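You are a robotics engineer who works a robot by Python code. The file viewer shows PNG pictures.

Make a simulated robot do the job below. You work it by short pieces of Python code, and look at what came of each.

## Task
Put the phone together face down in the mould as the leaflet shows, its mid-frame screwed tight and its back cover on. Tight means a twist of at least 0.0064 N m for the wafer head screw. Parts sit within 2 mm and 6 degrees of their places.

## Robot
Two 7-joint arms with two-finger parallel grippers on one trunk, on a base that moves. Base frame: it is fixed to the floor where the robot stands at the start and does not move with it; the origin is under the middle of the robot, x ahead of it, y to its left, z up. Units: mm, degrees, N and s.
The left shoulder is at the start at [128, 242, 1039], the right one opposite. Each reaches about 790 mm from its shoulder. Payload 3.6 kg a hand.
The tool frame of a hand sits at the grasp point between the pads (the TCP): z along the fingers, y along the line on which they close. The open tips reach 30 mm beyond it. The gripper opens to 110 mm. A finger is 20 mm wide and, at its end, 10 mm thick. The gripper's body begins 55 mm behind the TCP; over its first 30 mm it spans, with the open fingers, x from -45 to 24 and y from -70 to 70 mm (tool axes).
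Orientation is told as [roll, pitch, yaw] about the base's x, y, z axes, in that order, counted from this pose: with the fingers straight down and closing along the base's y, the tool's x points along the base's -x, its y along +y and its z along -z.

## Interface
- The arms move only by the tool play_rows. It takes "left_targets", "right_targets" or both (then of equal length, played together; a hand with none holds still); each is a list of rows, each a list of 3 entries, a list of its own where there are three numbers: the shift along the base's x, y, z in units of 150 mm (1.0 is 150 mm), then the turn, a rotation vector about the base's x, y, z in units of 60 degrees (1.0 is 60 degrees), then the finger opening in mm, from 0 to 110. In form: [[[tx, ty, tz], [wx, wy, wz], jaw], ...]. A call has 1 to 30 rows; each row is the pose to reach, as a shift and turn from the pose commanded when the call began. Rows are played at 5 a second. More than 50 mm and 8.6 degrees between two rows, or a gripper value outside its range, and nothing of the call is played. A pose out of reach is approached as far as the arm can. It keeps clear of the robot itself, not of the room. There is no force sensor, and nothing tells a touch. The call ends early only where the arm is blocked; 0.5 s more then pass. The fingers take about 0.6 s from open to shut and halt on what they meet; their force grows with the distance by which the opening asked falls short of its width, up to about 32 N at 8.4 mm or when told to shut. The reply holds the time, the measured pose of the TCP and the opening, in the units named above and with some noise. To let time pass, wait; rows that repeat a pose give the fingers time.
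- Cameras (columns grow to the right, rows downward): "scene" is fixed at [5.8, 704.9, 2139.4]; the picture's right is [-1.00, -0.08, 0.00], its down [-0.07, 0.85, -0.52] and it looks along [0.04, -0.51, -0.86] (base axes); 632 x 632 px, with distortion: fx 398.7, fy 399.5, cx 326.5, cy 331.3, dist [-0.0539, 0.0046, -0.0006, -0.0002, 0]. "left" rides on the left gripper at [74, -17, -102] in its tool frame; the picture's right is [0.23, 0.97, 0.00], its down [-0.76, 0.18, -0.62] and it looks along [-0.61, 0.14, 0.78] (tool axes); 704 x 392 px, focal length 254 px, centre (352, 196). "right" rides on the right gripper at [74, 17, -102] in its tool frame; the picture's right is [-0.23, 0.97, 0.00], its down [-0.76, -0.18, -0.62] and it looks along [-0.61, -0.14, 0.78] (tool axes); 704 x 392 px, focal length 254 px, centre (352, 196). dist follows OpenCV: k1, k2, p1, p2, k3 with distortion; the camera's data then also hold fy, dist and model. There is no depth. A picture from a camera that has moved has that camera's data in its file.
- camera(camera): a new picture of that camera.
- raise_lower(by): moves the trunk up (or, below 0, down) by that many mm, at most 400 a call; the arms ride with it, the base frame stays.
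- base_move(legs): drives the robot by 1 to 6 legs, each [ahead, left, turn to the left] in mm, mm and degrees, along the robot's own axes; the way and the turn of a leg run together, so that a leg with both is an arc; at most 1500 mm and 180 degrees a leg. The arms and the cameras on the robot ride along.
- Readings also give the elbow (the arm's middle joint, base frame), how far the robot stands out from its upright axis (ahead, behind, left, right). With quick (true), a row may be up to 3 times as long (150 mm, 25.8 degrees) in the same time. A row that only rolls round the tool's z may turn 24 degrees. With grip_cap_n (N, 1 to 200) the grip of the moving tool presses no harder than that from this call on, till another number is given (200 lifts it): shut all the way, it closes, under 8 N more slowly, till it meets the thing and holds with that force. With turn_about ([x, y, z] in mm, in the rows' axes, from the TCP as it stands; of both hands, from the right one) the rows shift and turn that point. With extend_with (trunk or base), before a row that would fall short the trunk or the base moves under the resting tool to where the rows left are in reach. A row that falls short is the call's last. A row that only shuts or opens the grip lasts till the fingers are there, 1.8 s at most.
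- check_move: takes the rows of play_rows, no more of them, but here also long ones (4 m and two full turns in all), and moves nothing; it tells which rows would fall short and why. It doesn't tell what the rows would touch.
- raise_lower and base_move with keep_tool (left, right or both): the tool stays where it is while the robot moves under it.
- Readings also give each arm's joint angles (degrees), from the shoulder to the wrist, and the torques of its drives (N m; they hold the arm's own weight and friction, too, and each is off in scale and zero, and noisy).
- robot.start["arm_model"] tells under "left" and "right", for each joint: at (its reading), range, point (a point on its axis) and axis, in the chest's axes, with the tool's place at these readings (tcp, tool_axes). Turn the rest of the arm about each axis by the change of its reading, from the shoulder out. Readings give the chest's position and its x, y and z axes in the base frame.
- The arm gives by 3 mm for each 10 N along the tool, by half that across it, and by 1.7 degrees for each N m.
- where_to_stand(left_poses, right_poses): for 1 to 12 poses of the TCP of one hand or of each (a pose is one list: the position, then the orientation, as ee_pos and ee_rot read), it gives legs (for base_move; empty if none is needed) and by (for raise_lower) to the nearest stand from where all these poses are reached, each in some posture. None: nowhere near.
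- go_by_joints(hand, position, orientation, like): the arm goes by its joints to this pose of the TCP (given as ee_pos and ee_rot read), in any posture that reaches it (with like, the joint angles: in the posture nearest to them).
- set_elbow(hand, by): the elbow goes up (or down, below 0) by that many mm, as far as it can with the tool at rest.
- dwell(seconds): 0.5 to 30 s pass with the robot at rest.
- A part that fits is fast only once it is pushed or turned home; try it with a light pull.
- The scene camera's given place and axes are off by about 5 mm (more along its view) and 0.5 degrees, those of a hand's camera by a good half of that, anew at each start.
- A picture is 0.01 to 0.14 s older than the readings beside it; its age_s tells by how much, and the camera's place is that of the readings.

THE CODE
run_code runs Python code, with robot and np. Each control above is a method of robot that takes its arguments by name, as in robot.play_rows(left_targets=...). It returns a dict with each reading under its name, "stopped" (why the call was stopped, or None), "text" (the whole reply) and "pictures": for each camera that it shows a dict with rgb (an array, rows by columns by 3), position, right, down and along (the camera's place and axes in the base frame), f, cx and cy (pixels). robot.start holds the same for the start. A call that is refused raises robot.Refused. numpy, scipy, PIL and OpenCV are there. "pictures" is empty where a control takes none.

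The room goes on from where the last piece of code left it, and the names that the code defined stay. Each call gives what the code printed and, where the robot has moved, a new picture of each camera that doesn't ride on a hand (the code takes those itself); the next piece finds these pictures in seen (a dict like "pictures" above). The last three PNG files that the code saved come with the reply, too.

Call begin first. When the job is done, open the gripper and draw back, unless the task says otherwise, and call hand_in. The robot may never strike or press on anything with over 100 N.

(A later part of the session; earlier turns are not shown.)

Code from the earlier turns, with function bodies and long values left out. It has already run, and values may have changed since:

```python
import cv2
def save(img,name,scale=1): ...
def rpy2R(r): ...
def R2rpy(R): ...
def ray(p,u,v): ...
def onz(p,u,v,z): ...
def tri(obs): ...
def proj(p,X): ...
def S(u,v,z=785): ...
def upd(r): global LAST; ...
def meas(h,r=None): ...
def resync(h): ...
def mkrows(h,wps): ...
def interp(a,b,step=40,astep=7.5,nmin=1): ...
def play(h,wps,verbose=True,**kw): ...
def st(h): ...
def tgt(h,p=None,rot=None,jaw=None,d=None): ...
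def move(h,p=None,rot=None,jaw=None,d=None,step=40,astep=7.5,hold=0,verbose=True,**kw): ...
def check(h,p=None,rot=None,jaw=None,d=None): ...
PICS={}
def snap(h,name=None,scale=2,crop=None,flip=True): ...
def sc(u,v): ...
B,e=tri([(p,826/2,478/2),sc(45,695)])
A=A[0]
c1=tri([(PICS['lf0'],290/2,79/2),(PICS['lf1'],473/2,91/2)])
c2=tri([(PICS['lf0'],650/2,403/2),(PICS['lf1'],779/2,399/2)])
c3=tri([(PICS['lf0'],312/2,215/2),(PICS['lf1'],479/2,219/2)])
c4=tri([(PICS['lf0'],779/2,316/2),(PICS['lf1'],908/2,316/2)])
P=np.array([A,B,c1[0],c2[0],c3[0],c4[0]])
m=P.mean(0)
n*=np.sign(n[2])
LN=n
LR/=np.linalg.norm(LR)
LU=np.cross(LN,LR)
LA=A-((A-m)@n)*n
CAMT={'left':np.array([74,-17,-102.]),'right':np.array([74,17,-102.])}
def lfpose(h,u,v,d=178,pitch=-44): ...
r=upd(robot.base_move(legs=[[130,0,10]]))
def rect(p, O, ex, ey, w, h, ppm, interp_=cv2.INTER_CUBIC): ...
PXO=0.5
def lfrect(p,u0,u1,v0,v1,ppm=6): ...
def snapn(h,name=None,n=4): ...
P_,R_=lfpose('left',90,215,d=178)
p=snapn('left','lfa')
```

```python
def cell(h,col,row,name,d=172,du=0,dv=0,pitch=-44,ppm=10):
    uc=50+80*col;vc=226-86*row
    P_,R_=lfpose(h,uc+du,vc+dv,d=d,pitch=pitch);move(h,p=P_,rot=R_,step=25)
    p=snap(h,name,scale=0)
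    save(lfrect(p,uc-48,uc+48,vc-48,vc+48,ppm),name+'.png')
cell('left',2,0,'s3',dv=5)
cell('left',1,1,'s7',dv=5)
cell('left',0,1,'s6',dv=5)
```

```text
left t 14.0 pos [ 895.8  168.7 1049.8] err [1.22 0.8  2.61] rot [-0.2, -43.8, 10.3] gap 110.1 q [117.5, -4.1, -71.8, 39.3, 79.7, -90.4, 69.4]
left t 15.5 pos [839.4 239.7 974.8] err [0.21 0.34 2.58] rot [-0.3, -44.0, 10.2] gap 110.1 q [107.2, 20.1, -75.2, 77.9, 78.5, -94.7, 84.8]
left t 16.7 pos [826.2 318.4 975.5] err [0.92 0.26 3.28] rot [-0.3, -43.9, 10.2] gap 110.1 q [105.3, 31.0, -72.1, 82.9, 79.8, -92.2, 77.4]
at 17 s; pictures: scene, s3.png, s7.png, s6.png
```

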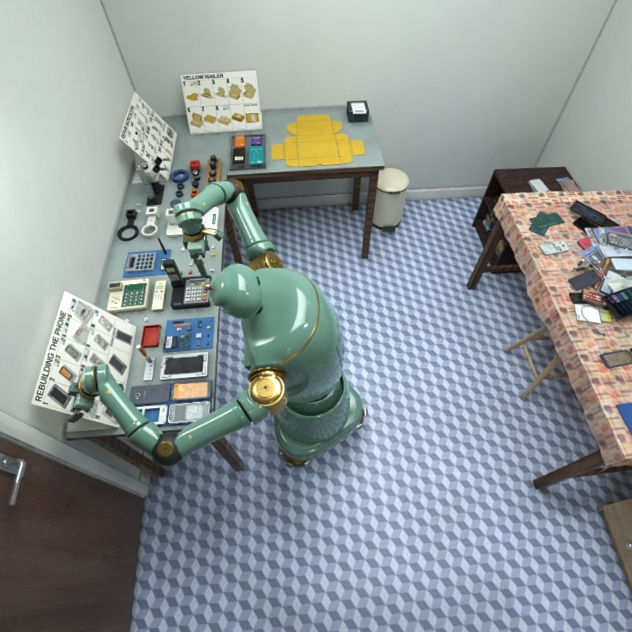

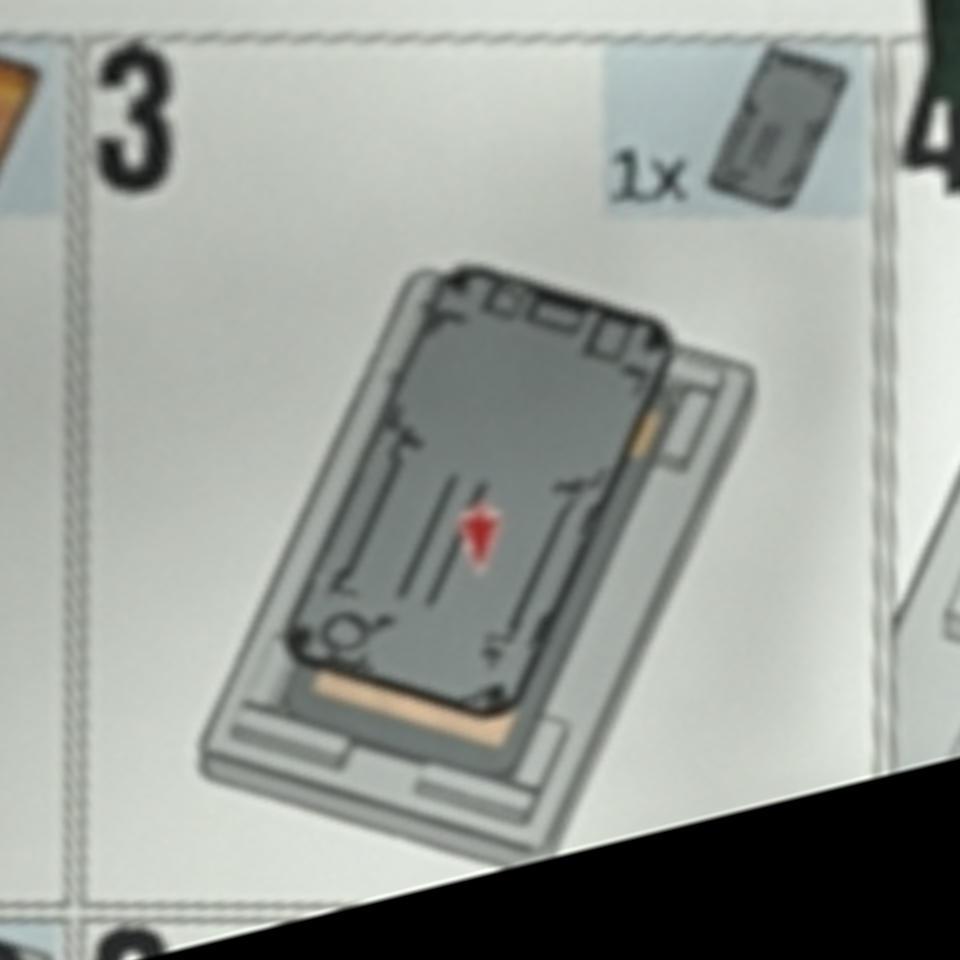

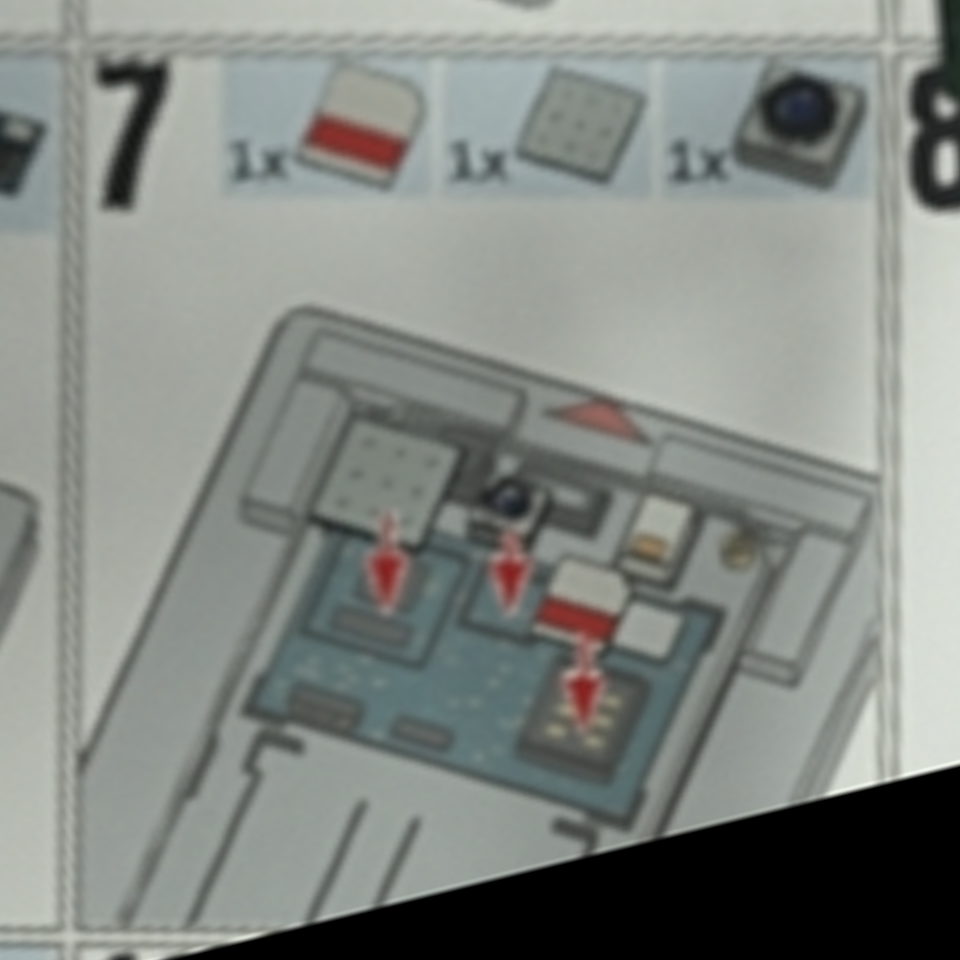

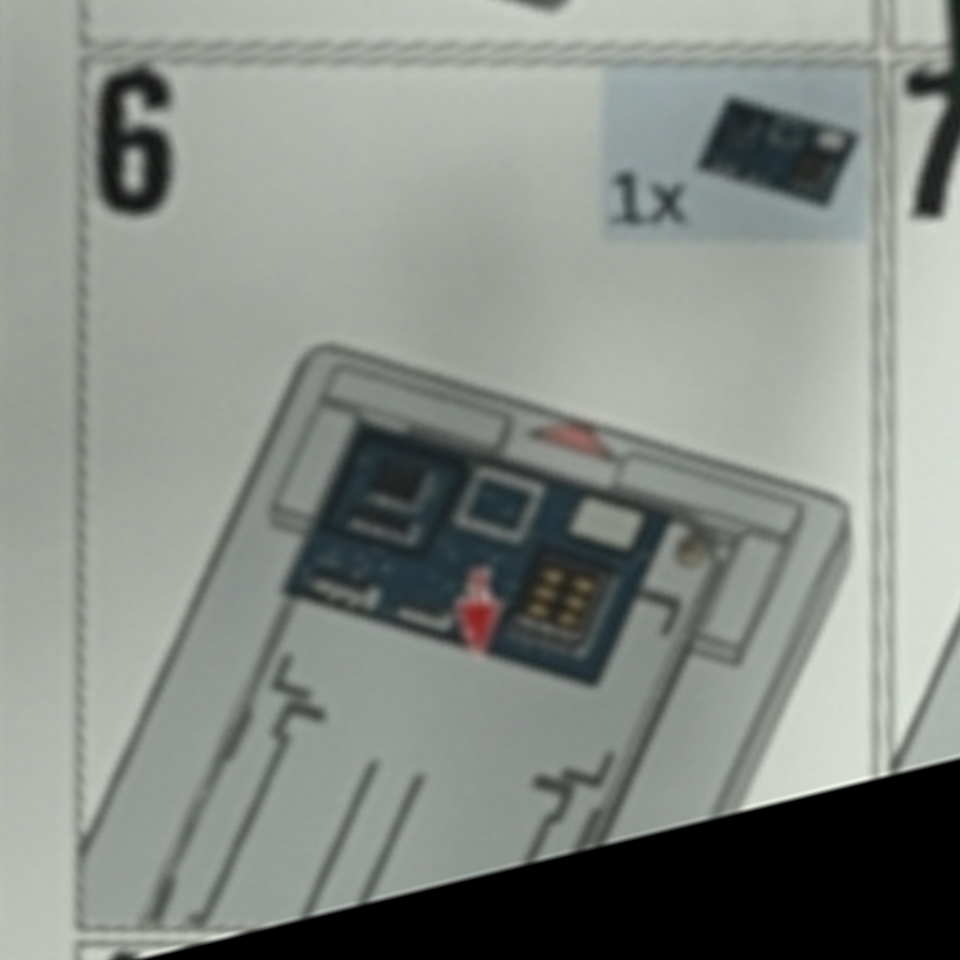

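```python
cell('left',2,1,'s8',dv=-5)
P_,R_=lfpose('left',80,90,d=190,pitch=-30);print(P_);move('left',p=P_,rot=R_,step=25)
p=snap('left','s11',scale=0)
save(lfrect(p,0,180,0,100,8),'s11.png')
```

```text
left t 18.5 pos [848.1 159.7 964.4] err [-0.17 -0.03  0.9 ] rot [-0.2, -44.0, 10.1] gap 110.1 q [107.5, 7.6, -76.5, 69.4, 76.1, -96.2, 89.6]
[779.65 279.62 903.72]
left t 20.3 pos [779.8 280.  905.1] err [0.15 0.38 1.38] rot [-0.3, -30.1, 10.0] gap 110.1 q [102.2, 30.2, -75.9, 88.0, 91.1, -100.9, 86.7]
at 20 s; pictures: scene, s8.png, s11.png
```

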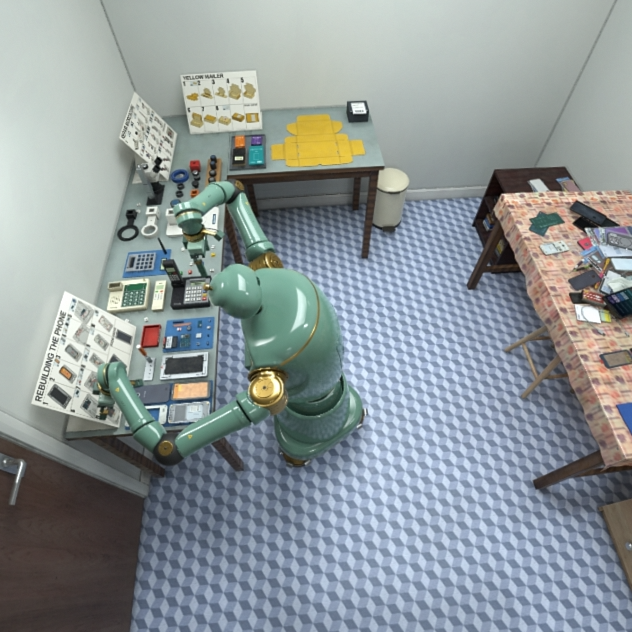

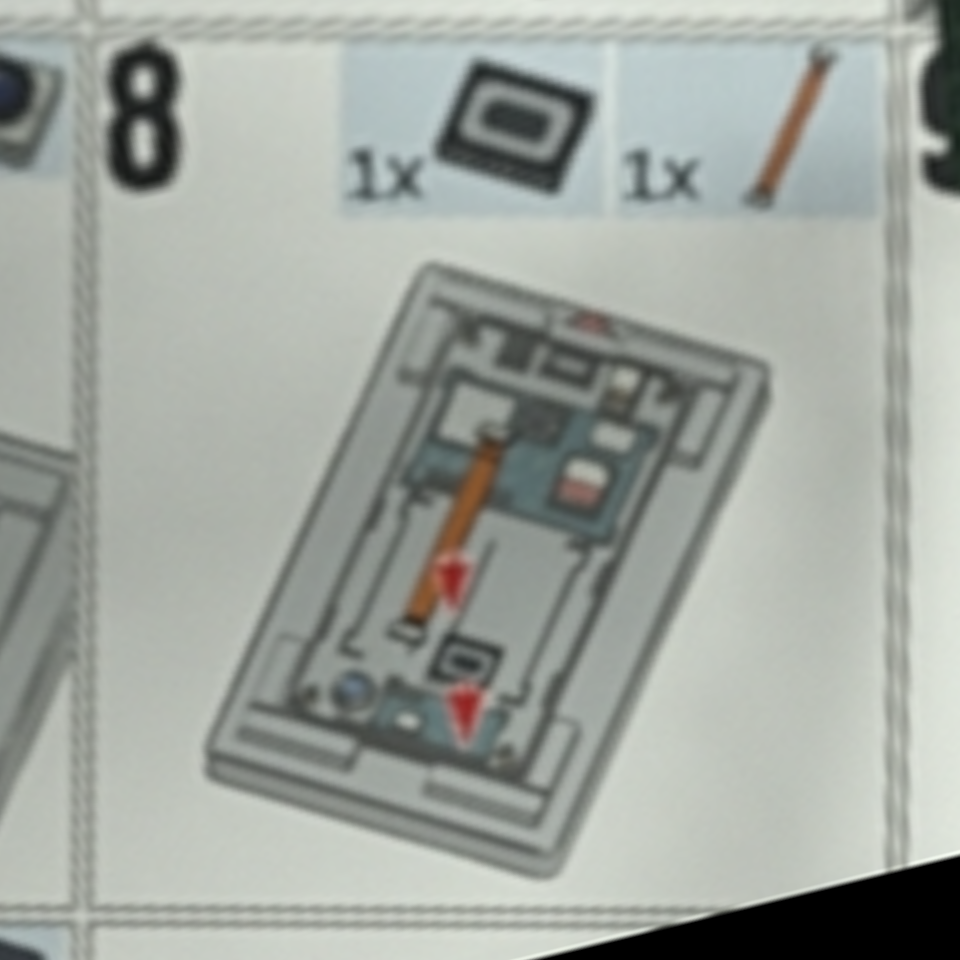

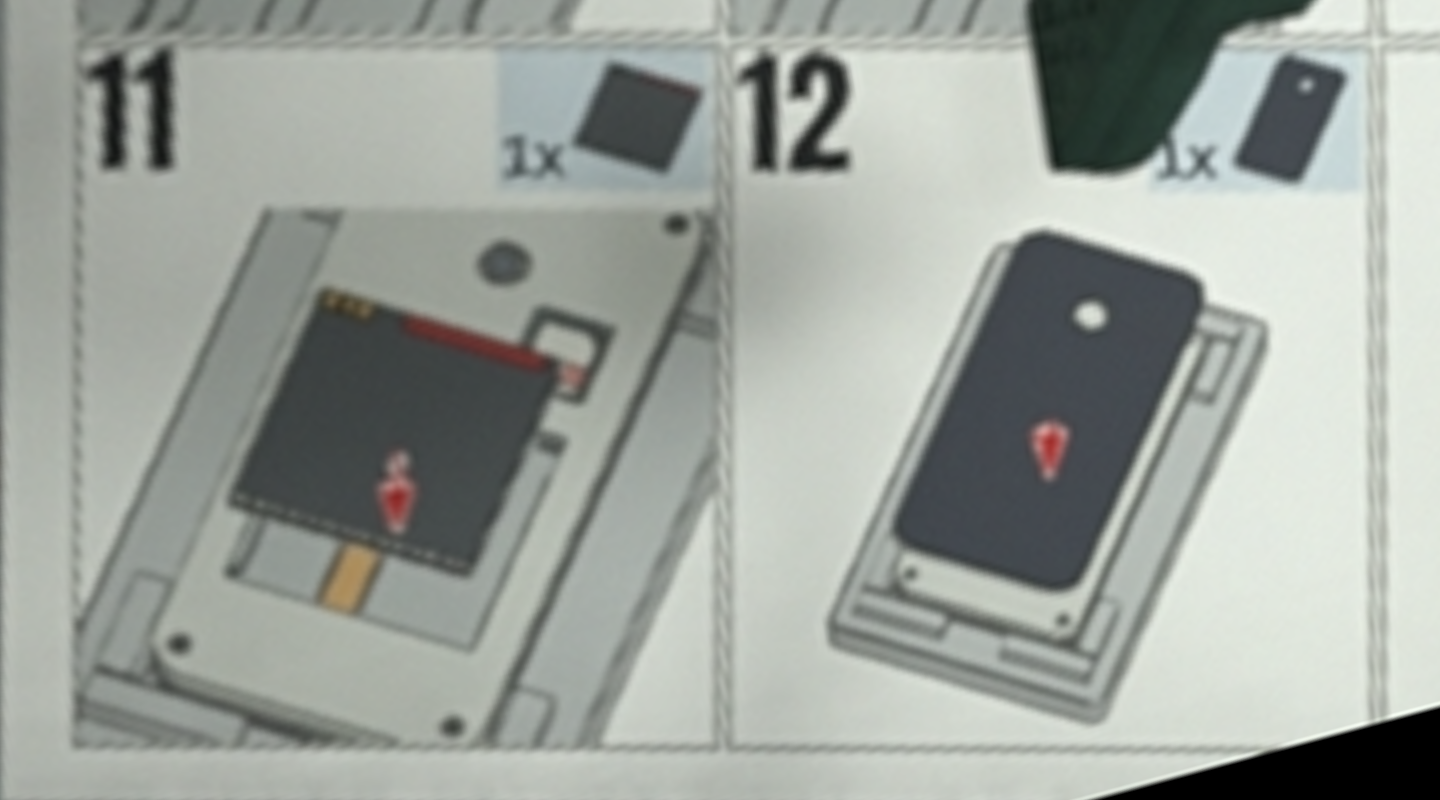

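```python
move('left',p=[700,300,1020],rot=[0,-20,10])
move('left',p=[560,300,1020],rot=[0,0,10])
move('right',p=[700,-100,1120],rot=[0,-44,10])
for u,v in [(290,221),(370,221),(290,135),(370,135)]:
    P_,R_=lfpose('right',u,v,d=172);print(u,v,P_,end=' ');check('right',p=P_,rot=R_)
p=snap('right','a',2)
```

```text
left t 22.3 pos [ 700.9  302.9 1020.7] err [0.9 2.9 0.7] rot [0.1, -20.2, 10.2] gap 110.1 q [120.5, 37.0, -77.9, 93.7, 126.0, -121.1, 97.4]
left t 23.6 pos [ 560.   301.1 1021.3] err [0.  1.1 1.3] rot [0.0, -0.3, 10.1] gap 110.1 q [134.6, 48.2, -90.0, 111.3, 159.3, -127.2, 110.9]
right t 25.4 pos [ 698.7  -99.4 1120.1] err [-1.3  0.6  0.1] rot [-0.2, -44.0, 10.3] gap 110.0 q [145.8, 50.5, -90.0, 118.3, -129.2, 106.3, -146.1]
290 221 [ 909.58   54.79 1038.48] every row is in reach
370 221 [ 923.49  -23.99 1038.48] every row is in reach
290 135 [868.09  47.46 963.5 ] every row is in reach
370 135 [882.   -31.32 963.5 ] every row is in reach
at 25 s; pictures: scene, a.png
```

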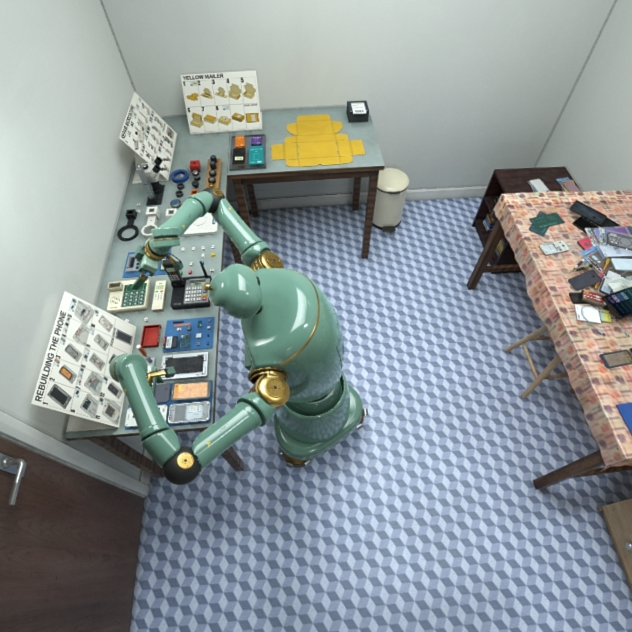

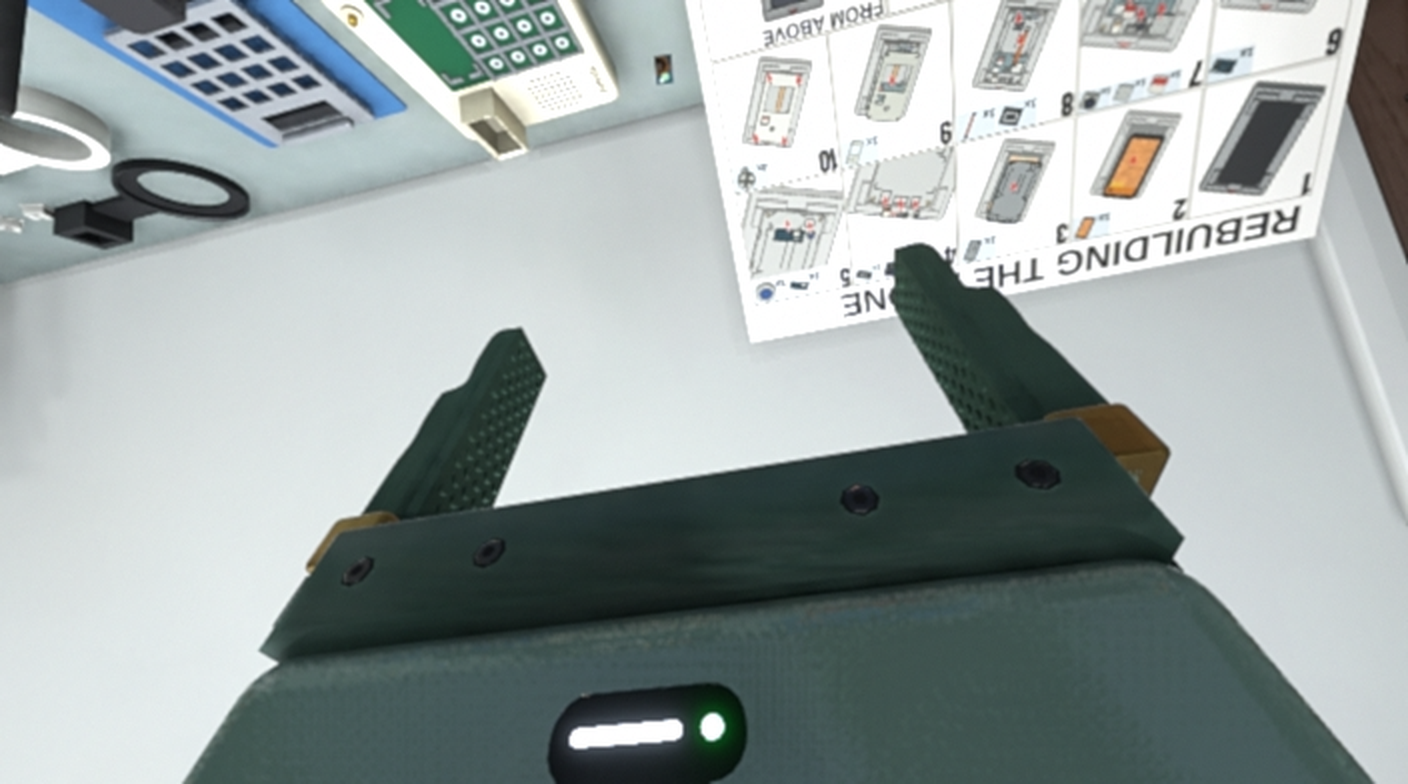

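```python
cell('right',4,0,'s5',dv=-5)
cell('right',3,0,'s4',dv=-5)
cell('right',3,1,'s9',dv=0)
```

```text
right t 27.9 pos [ 924.   -25.6 1038. ] err [ 0.51 -1.61 -0.48] rot [-0.1, -43.9, 10.2] gap 110.0 q [124.2, 23.8, -92.9, 64.9, -130.5, 79.4, -157.4]
right t 29.9 pos [ 909.4   53.2 1038.6] err [-0.18 -1.59  0.12] rot [-0.2, -44.0, 10.3] gap 110.0 q [124.7, 12.2, -93.9, 57.8, -131.4, 80.7, -153.2]
right t 31.1 pos [869.6  48.6 966.2] err [-0.9   0.71 -1.66] rot [-0.1, -44.2, 10.4] gap 110.0 q [120.7, 19.9, -97.8, 78.4, -139.6, 79.8, -136.8]
at 31 s; pictures: scene, s5.png, s4.png, s9.png
```

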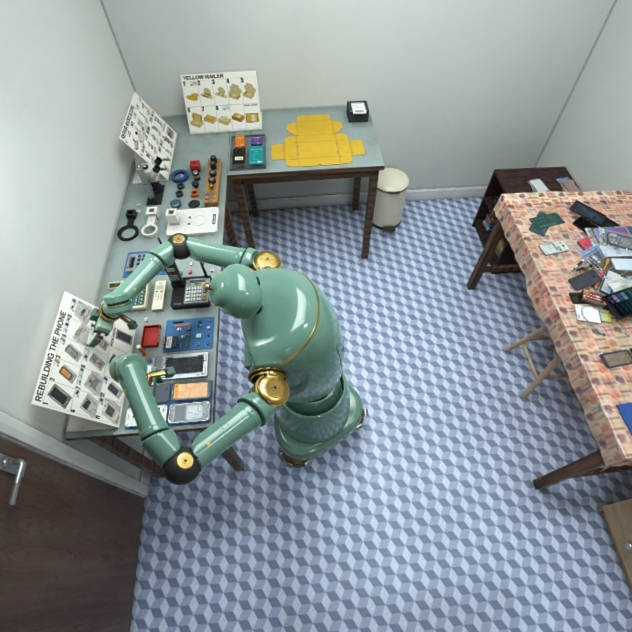

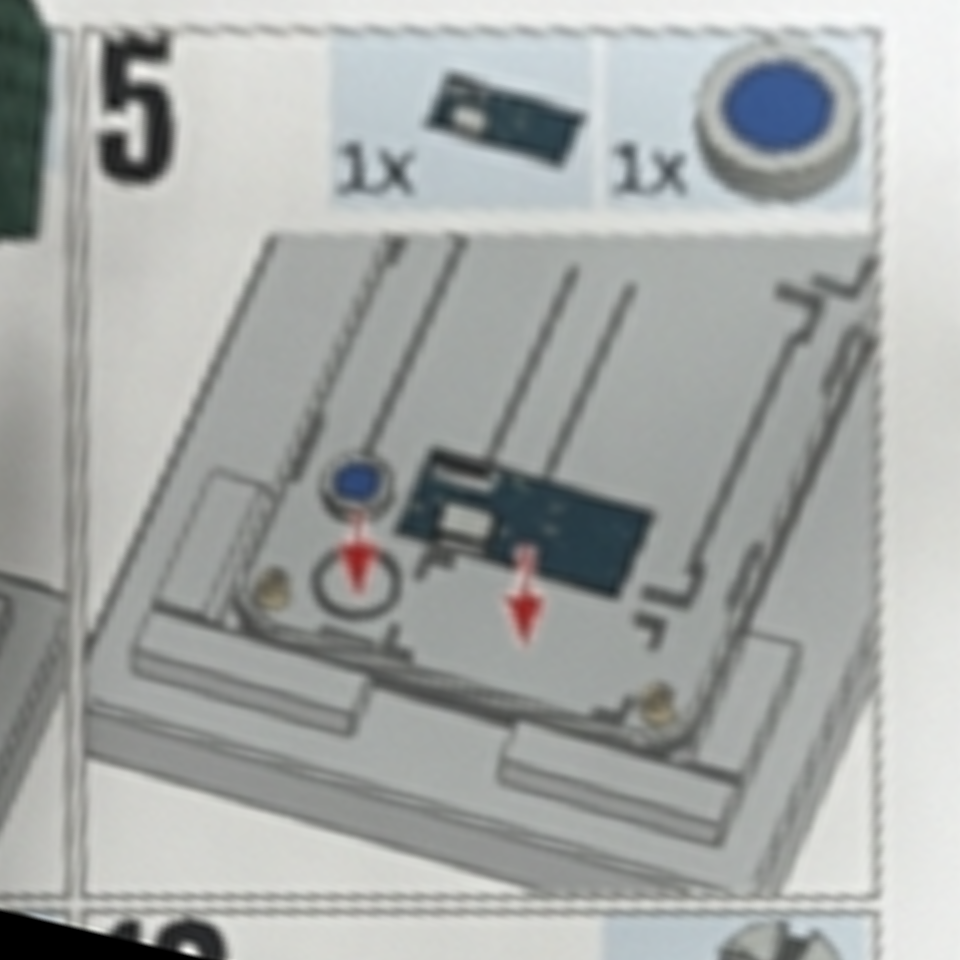

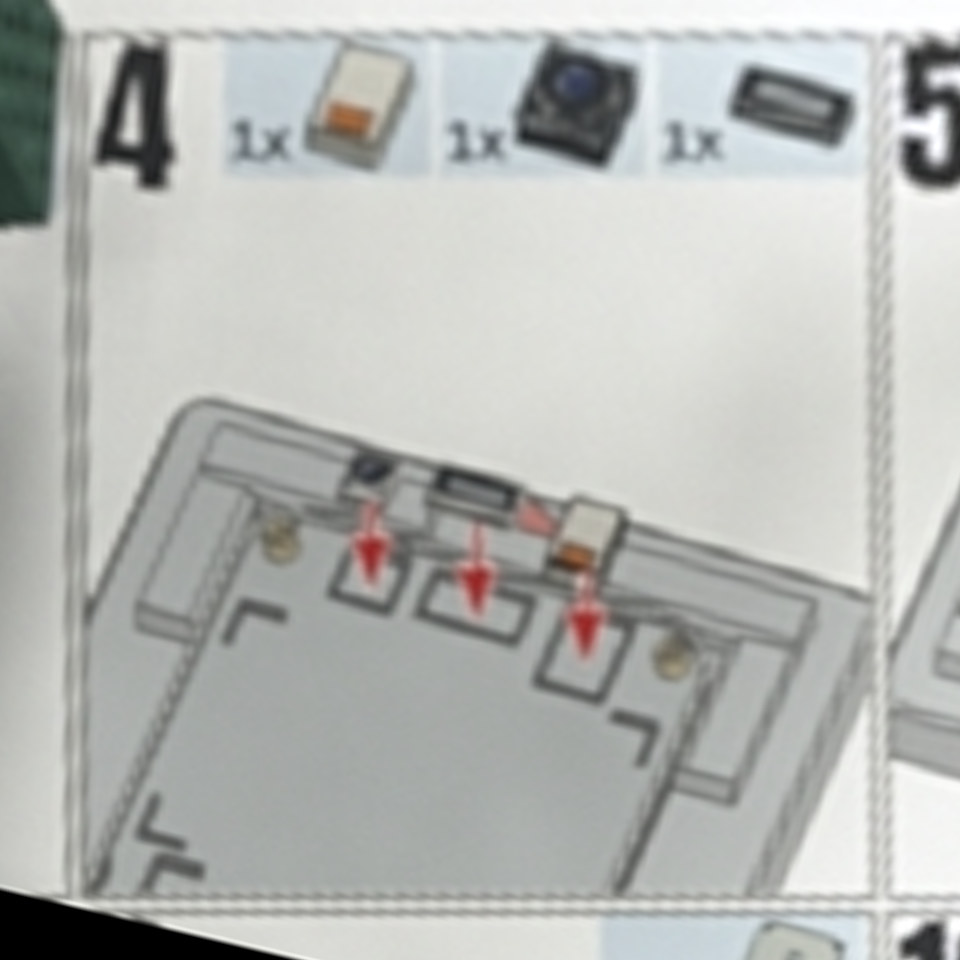

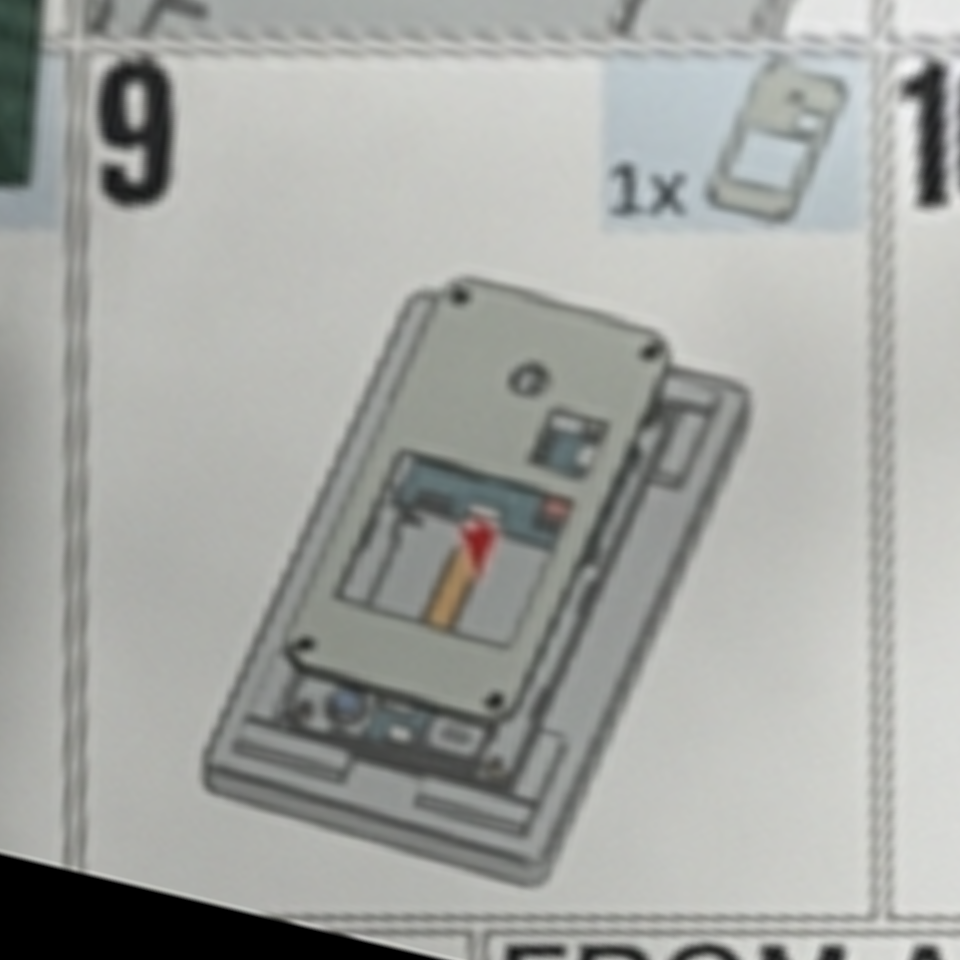

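```python
cell('right',4,1,'s10',dv=0)
P_,R_=lfpose('right',330,120,d=230,pitch=-25);print(P_);move('right',p=P_,rot=R_,step=25)
p=snap('right','s13',scale=0)
save(lfrect(p,170,420,0,100,6),'s13.png')
save(p['rgb'],'a.png',2)
```

```text
right t 32.4 pos [885.2 -31.7 968.1] err [ 0.79 -0.81  0.24] rot [-0.1, -44.0, 10.5] gap 110.0 q [120.5, 31.9, -96.6, 84.0, -137.9, 77.1, -142.5]
[804.31  -4.41 939.64]
right t 33.5 pos [802.6  -4.9 940.1] err [-1.71 -0.49  0.46] rot [-0.1, -25.1, 10.1] gap 110.0 q [123.3, 28.5, -98.4, 88.8, -125.8, 92.0, -145.5]
at 34 s; pictures: scene, s10.png, s13.png, a.png
```

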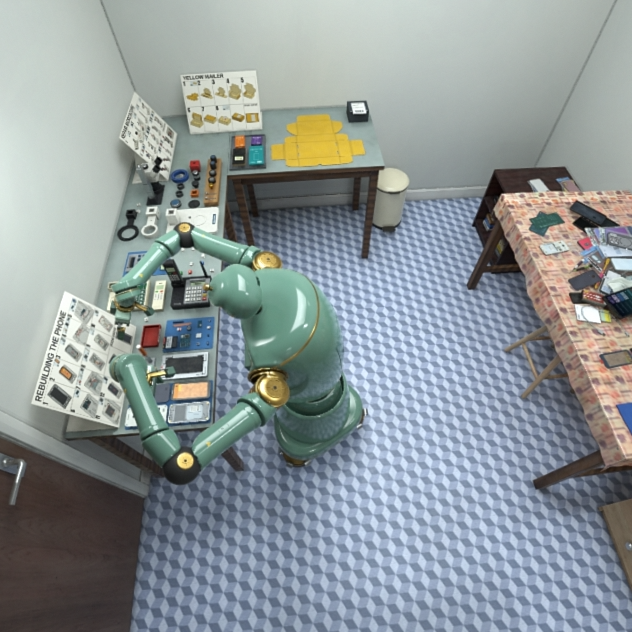

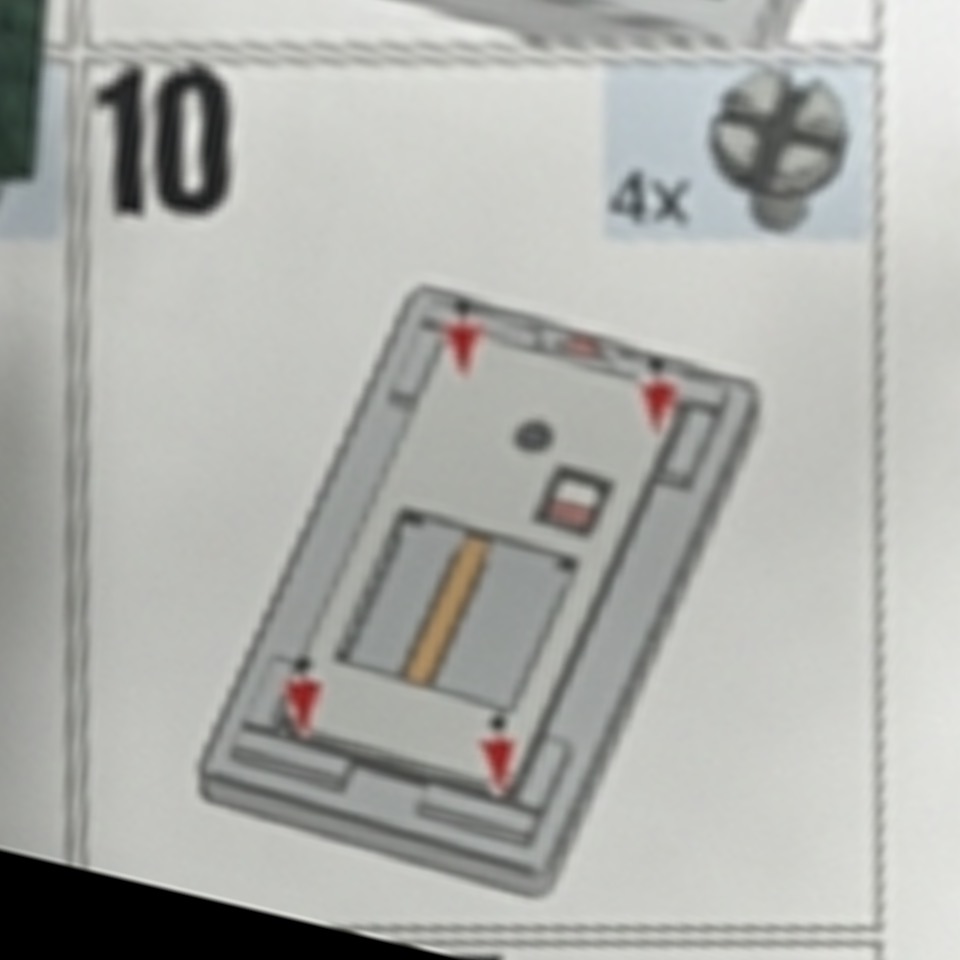

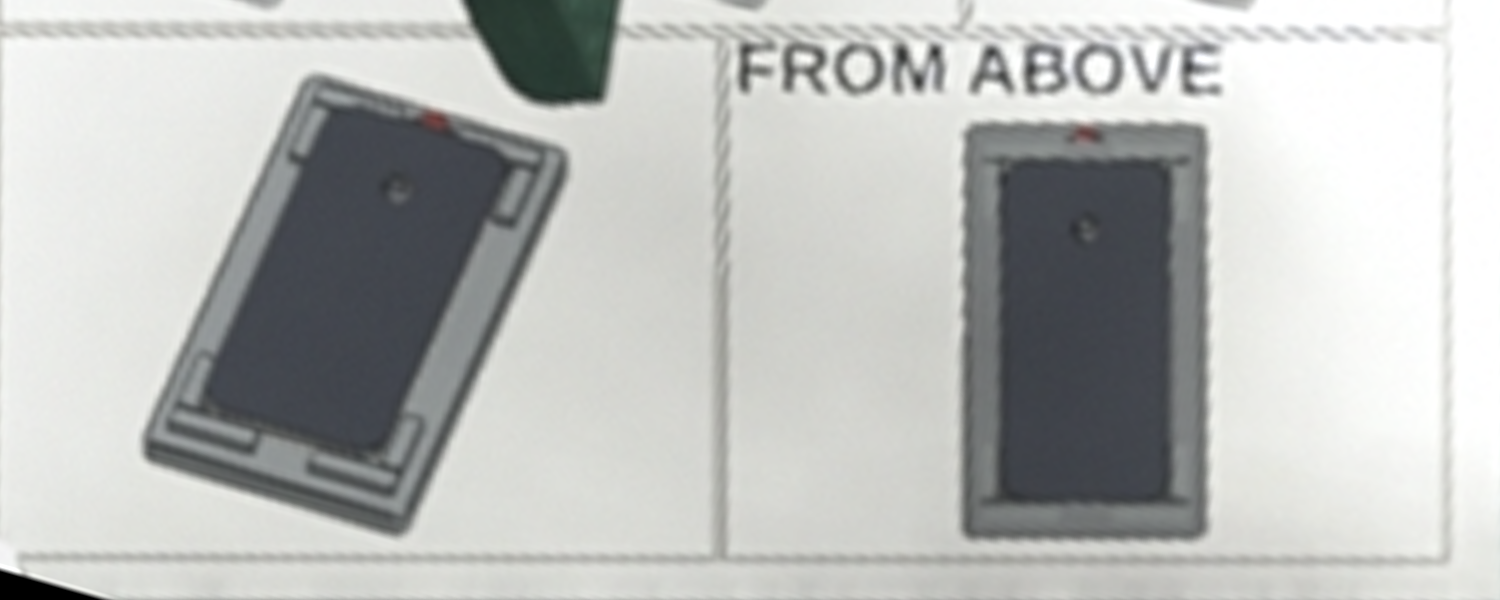

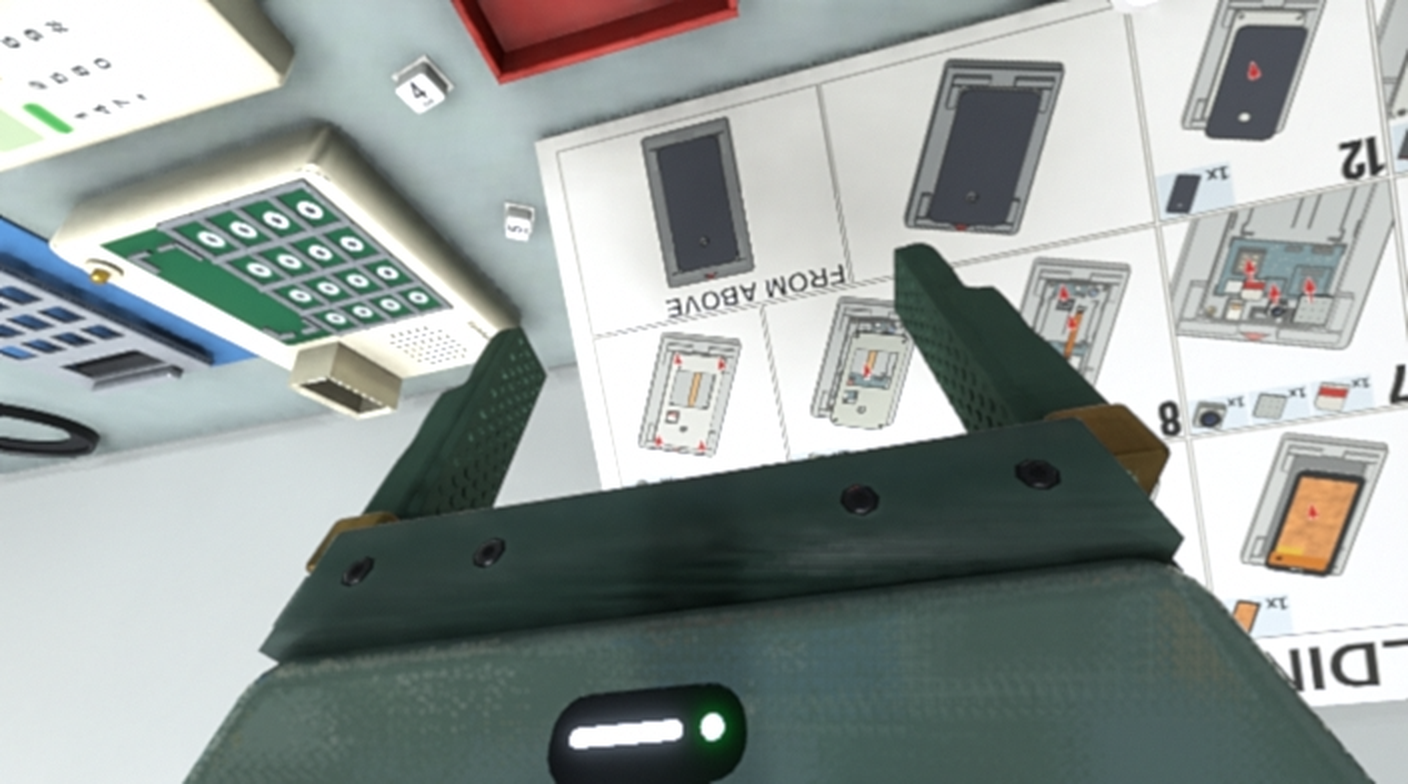

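```python
move('right',p=[740,-20,1010],rot=[0,-10,10])
move('right',p=[620,-40,930],rot=[0,10,10])
TH=np.radians(9.8);EX=np.array([np.cos(TH),np.sin(TH),0]);EY=np.array([-np.sin(TH),np.cos(TH),0]);EZ=np.array([0,0,1.])
def top(p,c,w,h,z,ppm=6,ex=None,ey=None):
    # top view: image up = EX, image left = EY ; c centre
    ex=EX if ex is None else ex; ey=EY if ey is None else ey
    O=np.array([c[0],c[1],z])+ex*h/2+ey*w/2
    return rect(p,O,-ey,-ex,w,h,ppm)
p=snap('right','r1',2)
save(top(p,[630,-40],240,240,786,5),'b.png')
for i in range(5):
    r=upd(robot.dwell(seconds=0.5));print(r['right_ee_pos'],r['right_ee_rot'],robot.camera(camera='right')['pictures']['right']['position'],r['right_joint angles'],r['right_joint torques'])
```

```text
right t 34.6 pos [ 739.2  -20.3 1009.6] err [-0.8 -0.3 -0.4] rot [0.1, -10.2, 10.1] gap 110.0 q [133.8, 28.5, -98.1, 87.1, -111.5, 109.8, -157.9]
right t 35.9 pos [619.6 -40.8 930.1] err [-0.4 -0.8  0.1] rot [0.0, 10.1, 10.1] gap 110.0 q [123.3, 35.6, -95.3, 107.6, -104.8, 114.2, -146.2]
[619.9, -40.6, 930.2] [0.0, 10.2, 10.1] [ 563.4  -33.6 1043.9] [123.3, 35.6, -95.3, 107.4, -104.7, 114.2, -146.4] [22.04, -0.85, 4.63, -2.35, 0.08, 0.16, 0.01]
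[620.0, -40.6, 930.3] [0.0, 10.2, 10.1] [ 563.4  -33.6 1043.9] [123.3, 35.6, -95.3, 107.4, -104.7, 114.2, -146.4] [21.46, -0.34, 5.02, -2.16, 0.03, 0.15, 0.07]
[620.0, -40.6, 930.3] [0.0, 10.2, 10.1] [ 563.4  -33.6 1043.9] [123.3, 35.6, -95.3, 107.4, -104.7, 114.2, -146.4] [21.51, -0.08, 4.6, -1.73, 0.07, 0.09, 0.01]
[620.0, -40.6, 930.3] [0.0, 10.2, 10.1] [ 563.4  -33.6 1043.9] [123.3, 35.6, -95.3, 107.4, -104.7, 114.2, -146.4] [21.67, -0.14, 4.82, -2.07, 0.14, 0.11, 0.02]
[620.0, -40.6, 930.3] [0.0, 10.2, 10.1] [ 563.4  -33.6 1043.9] [123.3, 35.6, -95.3, 107.4, -104.7, 114.2, -146.4] [21.2, 0.14, 4.79, -2.47, 0.14, 0.19, 0.02]
at 38 s; pictures: scene, r1.png, b.png
```

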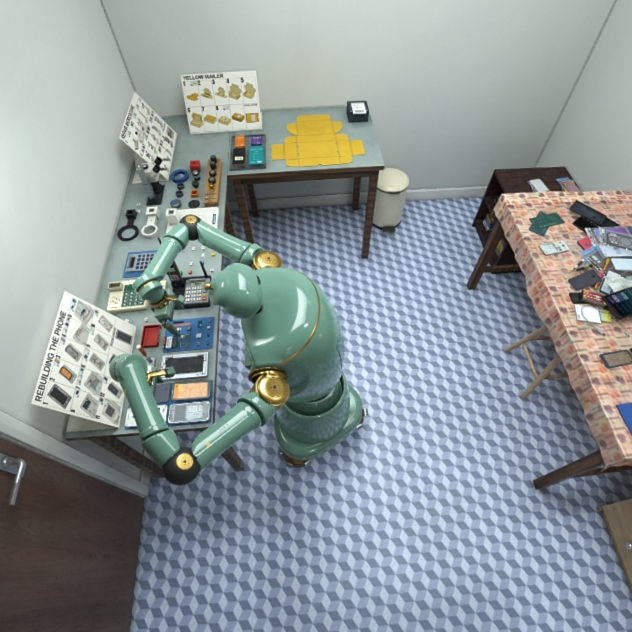

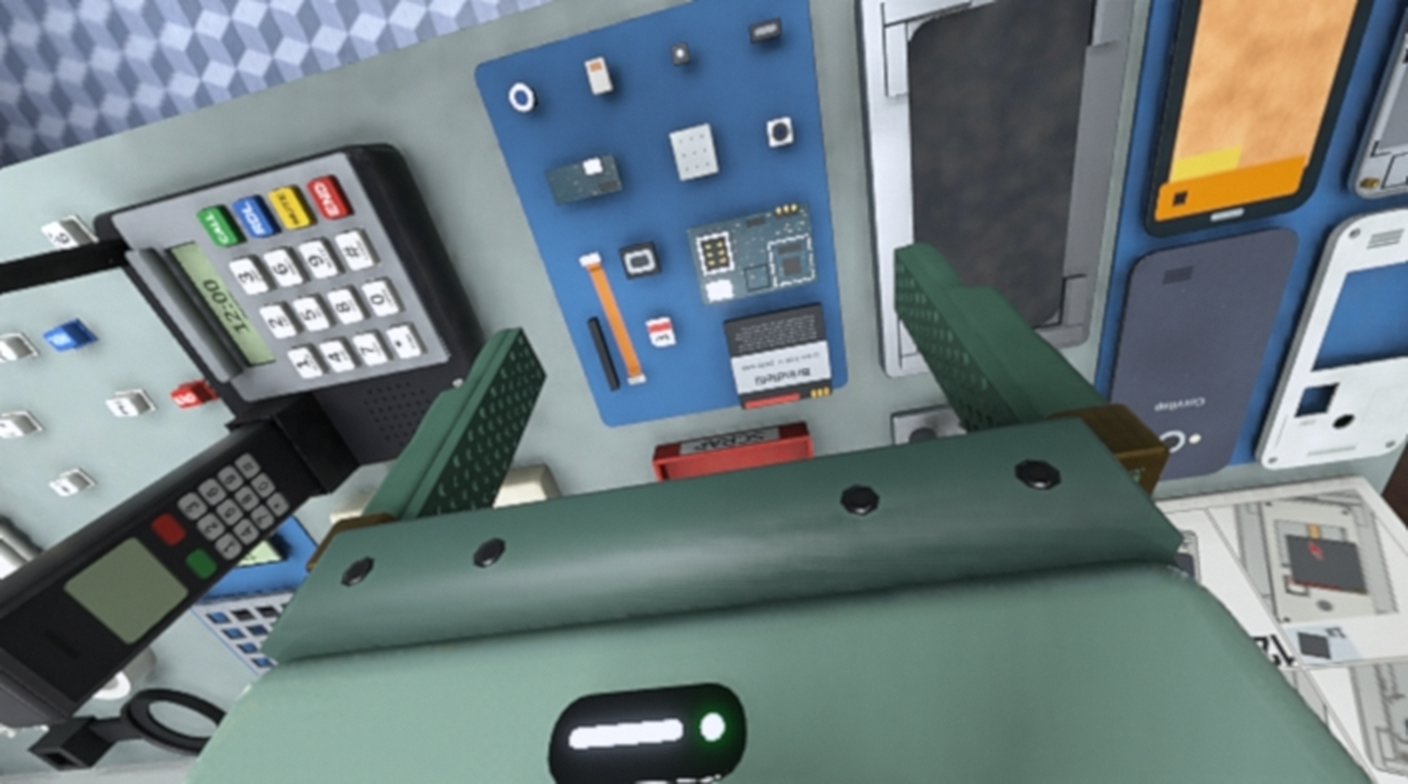

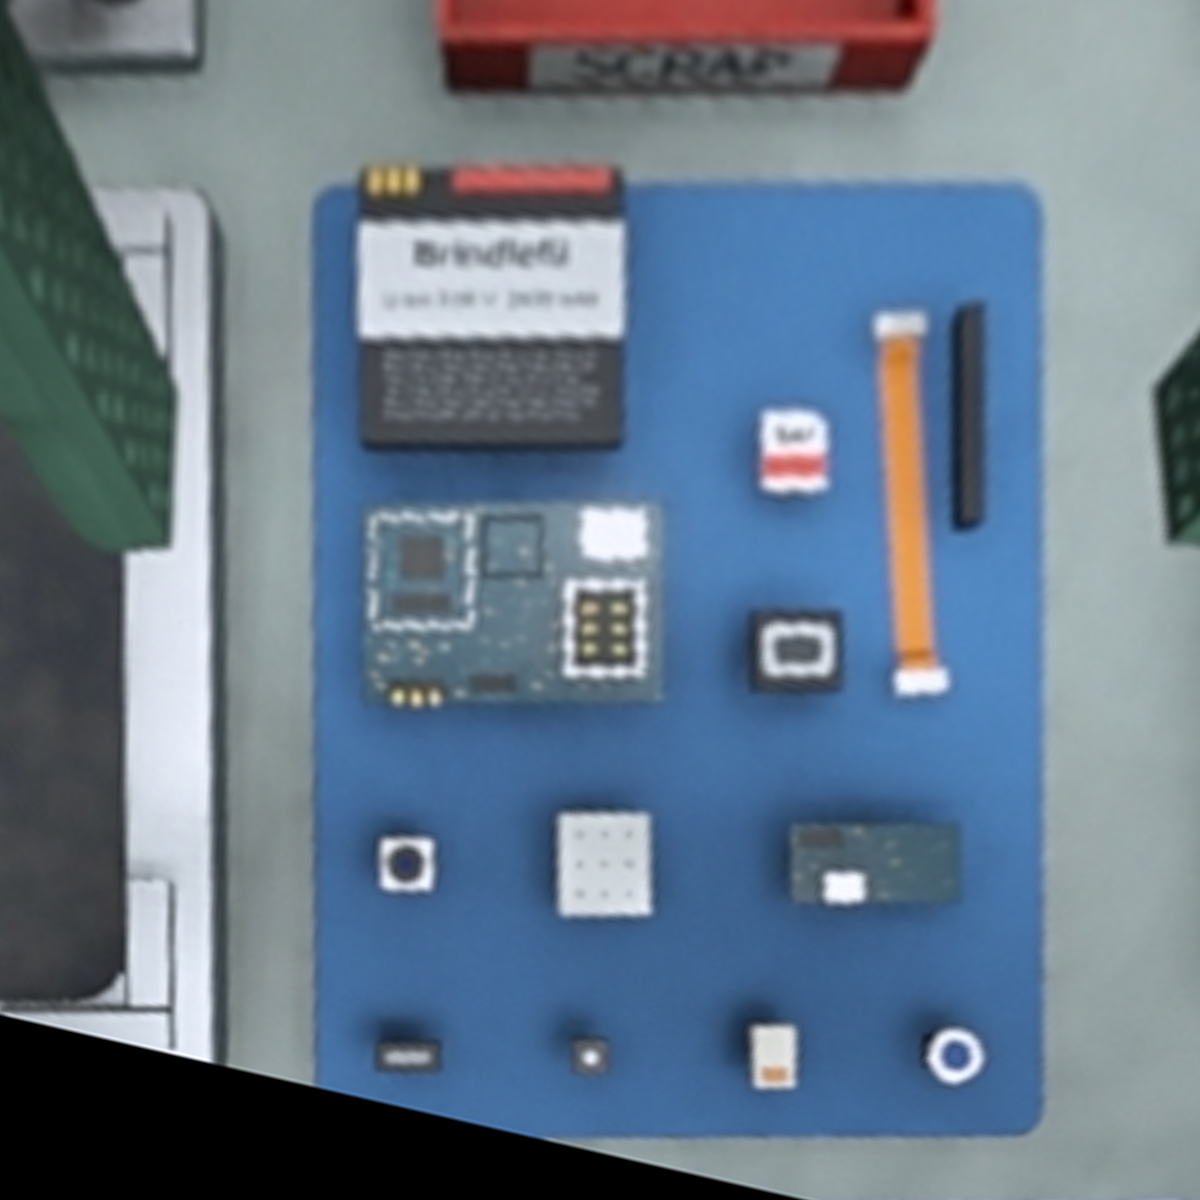

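```python
move('right',p=[560,-90,1000],rot=[0,10,10])
move('left',p=[600,200,940],rot=[0,10,10])
p=snap('left','l1',2)
save(top(p,[600,190],280,300,790,4),'b.png')
move('left',p=[700,150,970],rot=[0,5,10])
p=snap('left','l2',2)
```

```text
right t 39.6 pos [562.2 -89.7 997.8] err [ 2.2  0.3 -2.2] rot [0.1, 10.2, 10.1] gap 110.0 q [132.9, 45.3, -90.3, 119.3, -98.4, 122.9, -146.1]
left t 41.1 pos [598.2 200.6 938.5] err [-1.8  0.6 -1.5] rot [0.3, 10.0, 10.0] gap 110.1 q [120.7, 28.9, -91.3, 99.4, 152.0, -119.1, 112.1]
left t 42.5 pos [701.7 151.5 971.5] err [1.7 1.5 1.5] rot [0.2, 5.1, 10.1] gap 110.1 q [122.2, 9.6, -89.7, 67.0, 150.7, -125.6, 103.3]
at 42 s; pictures: scene, l1.png, b.png, l2.png
```

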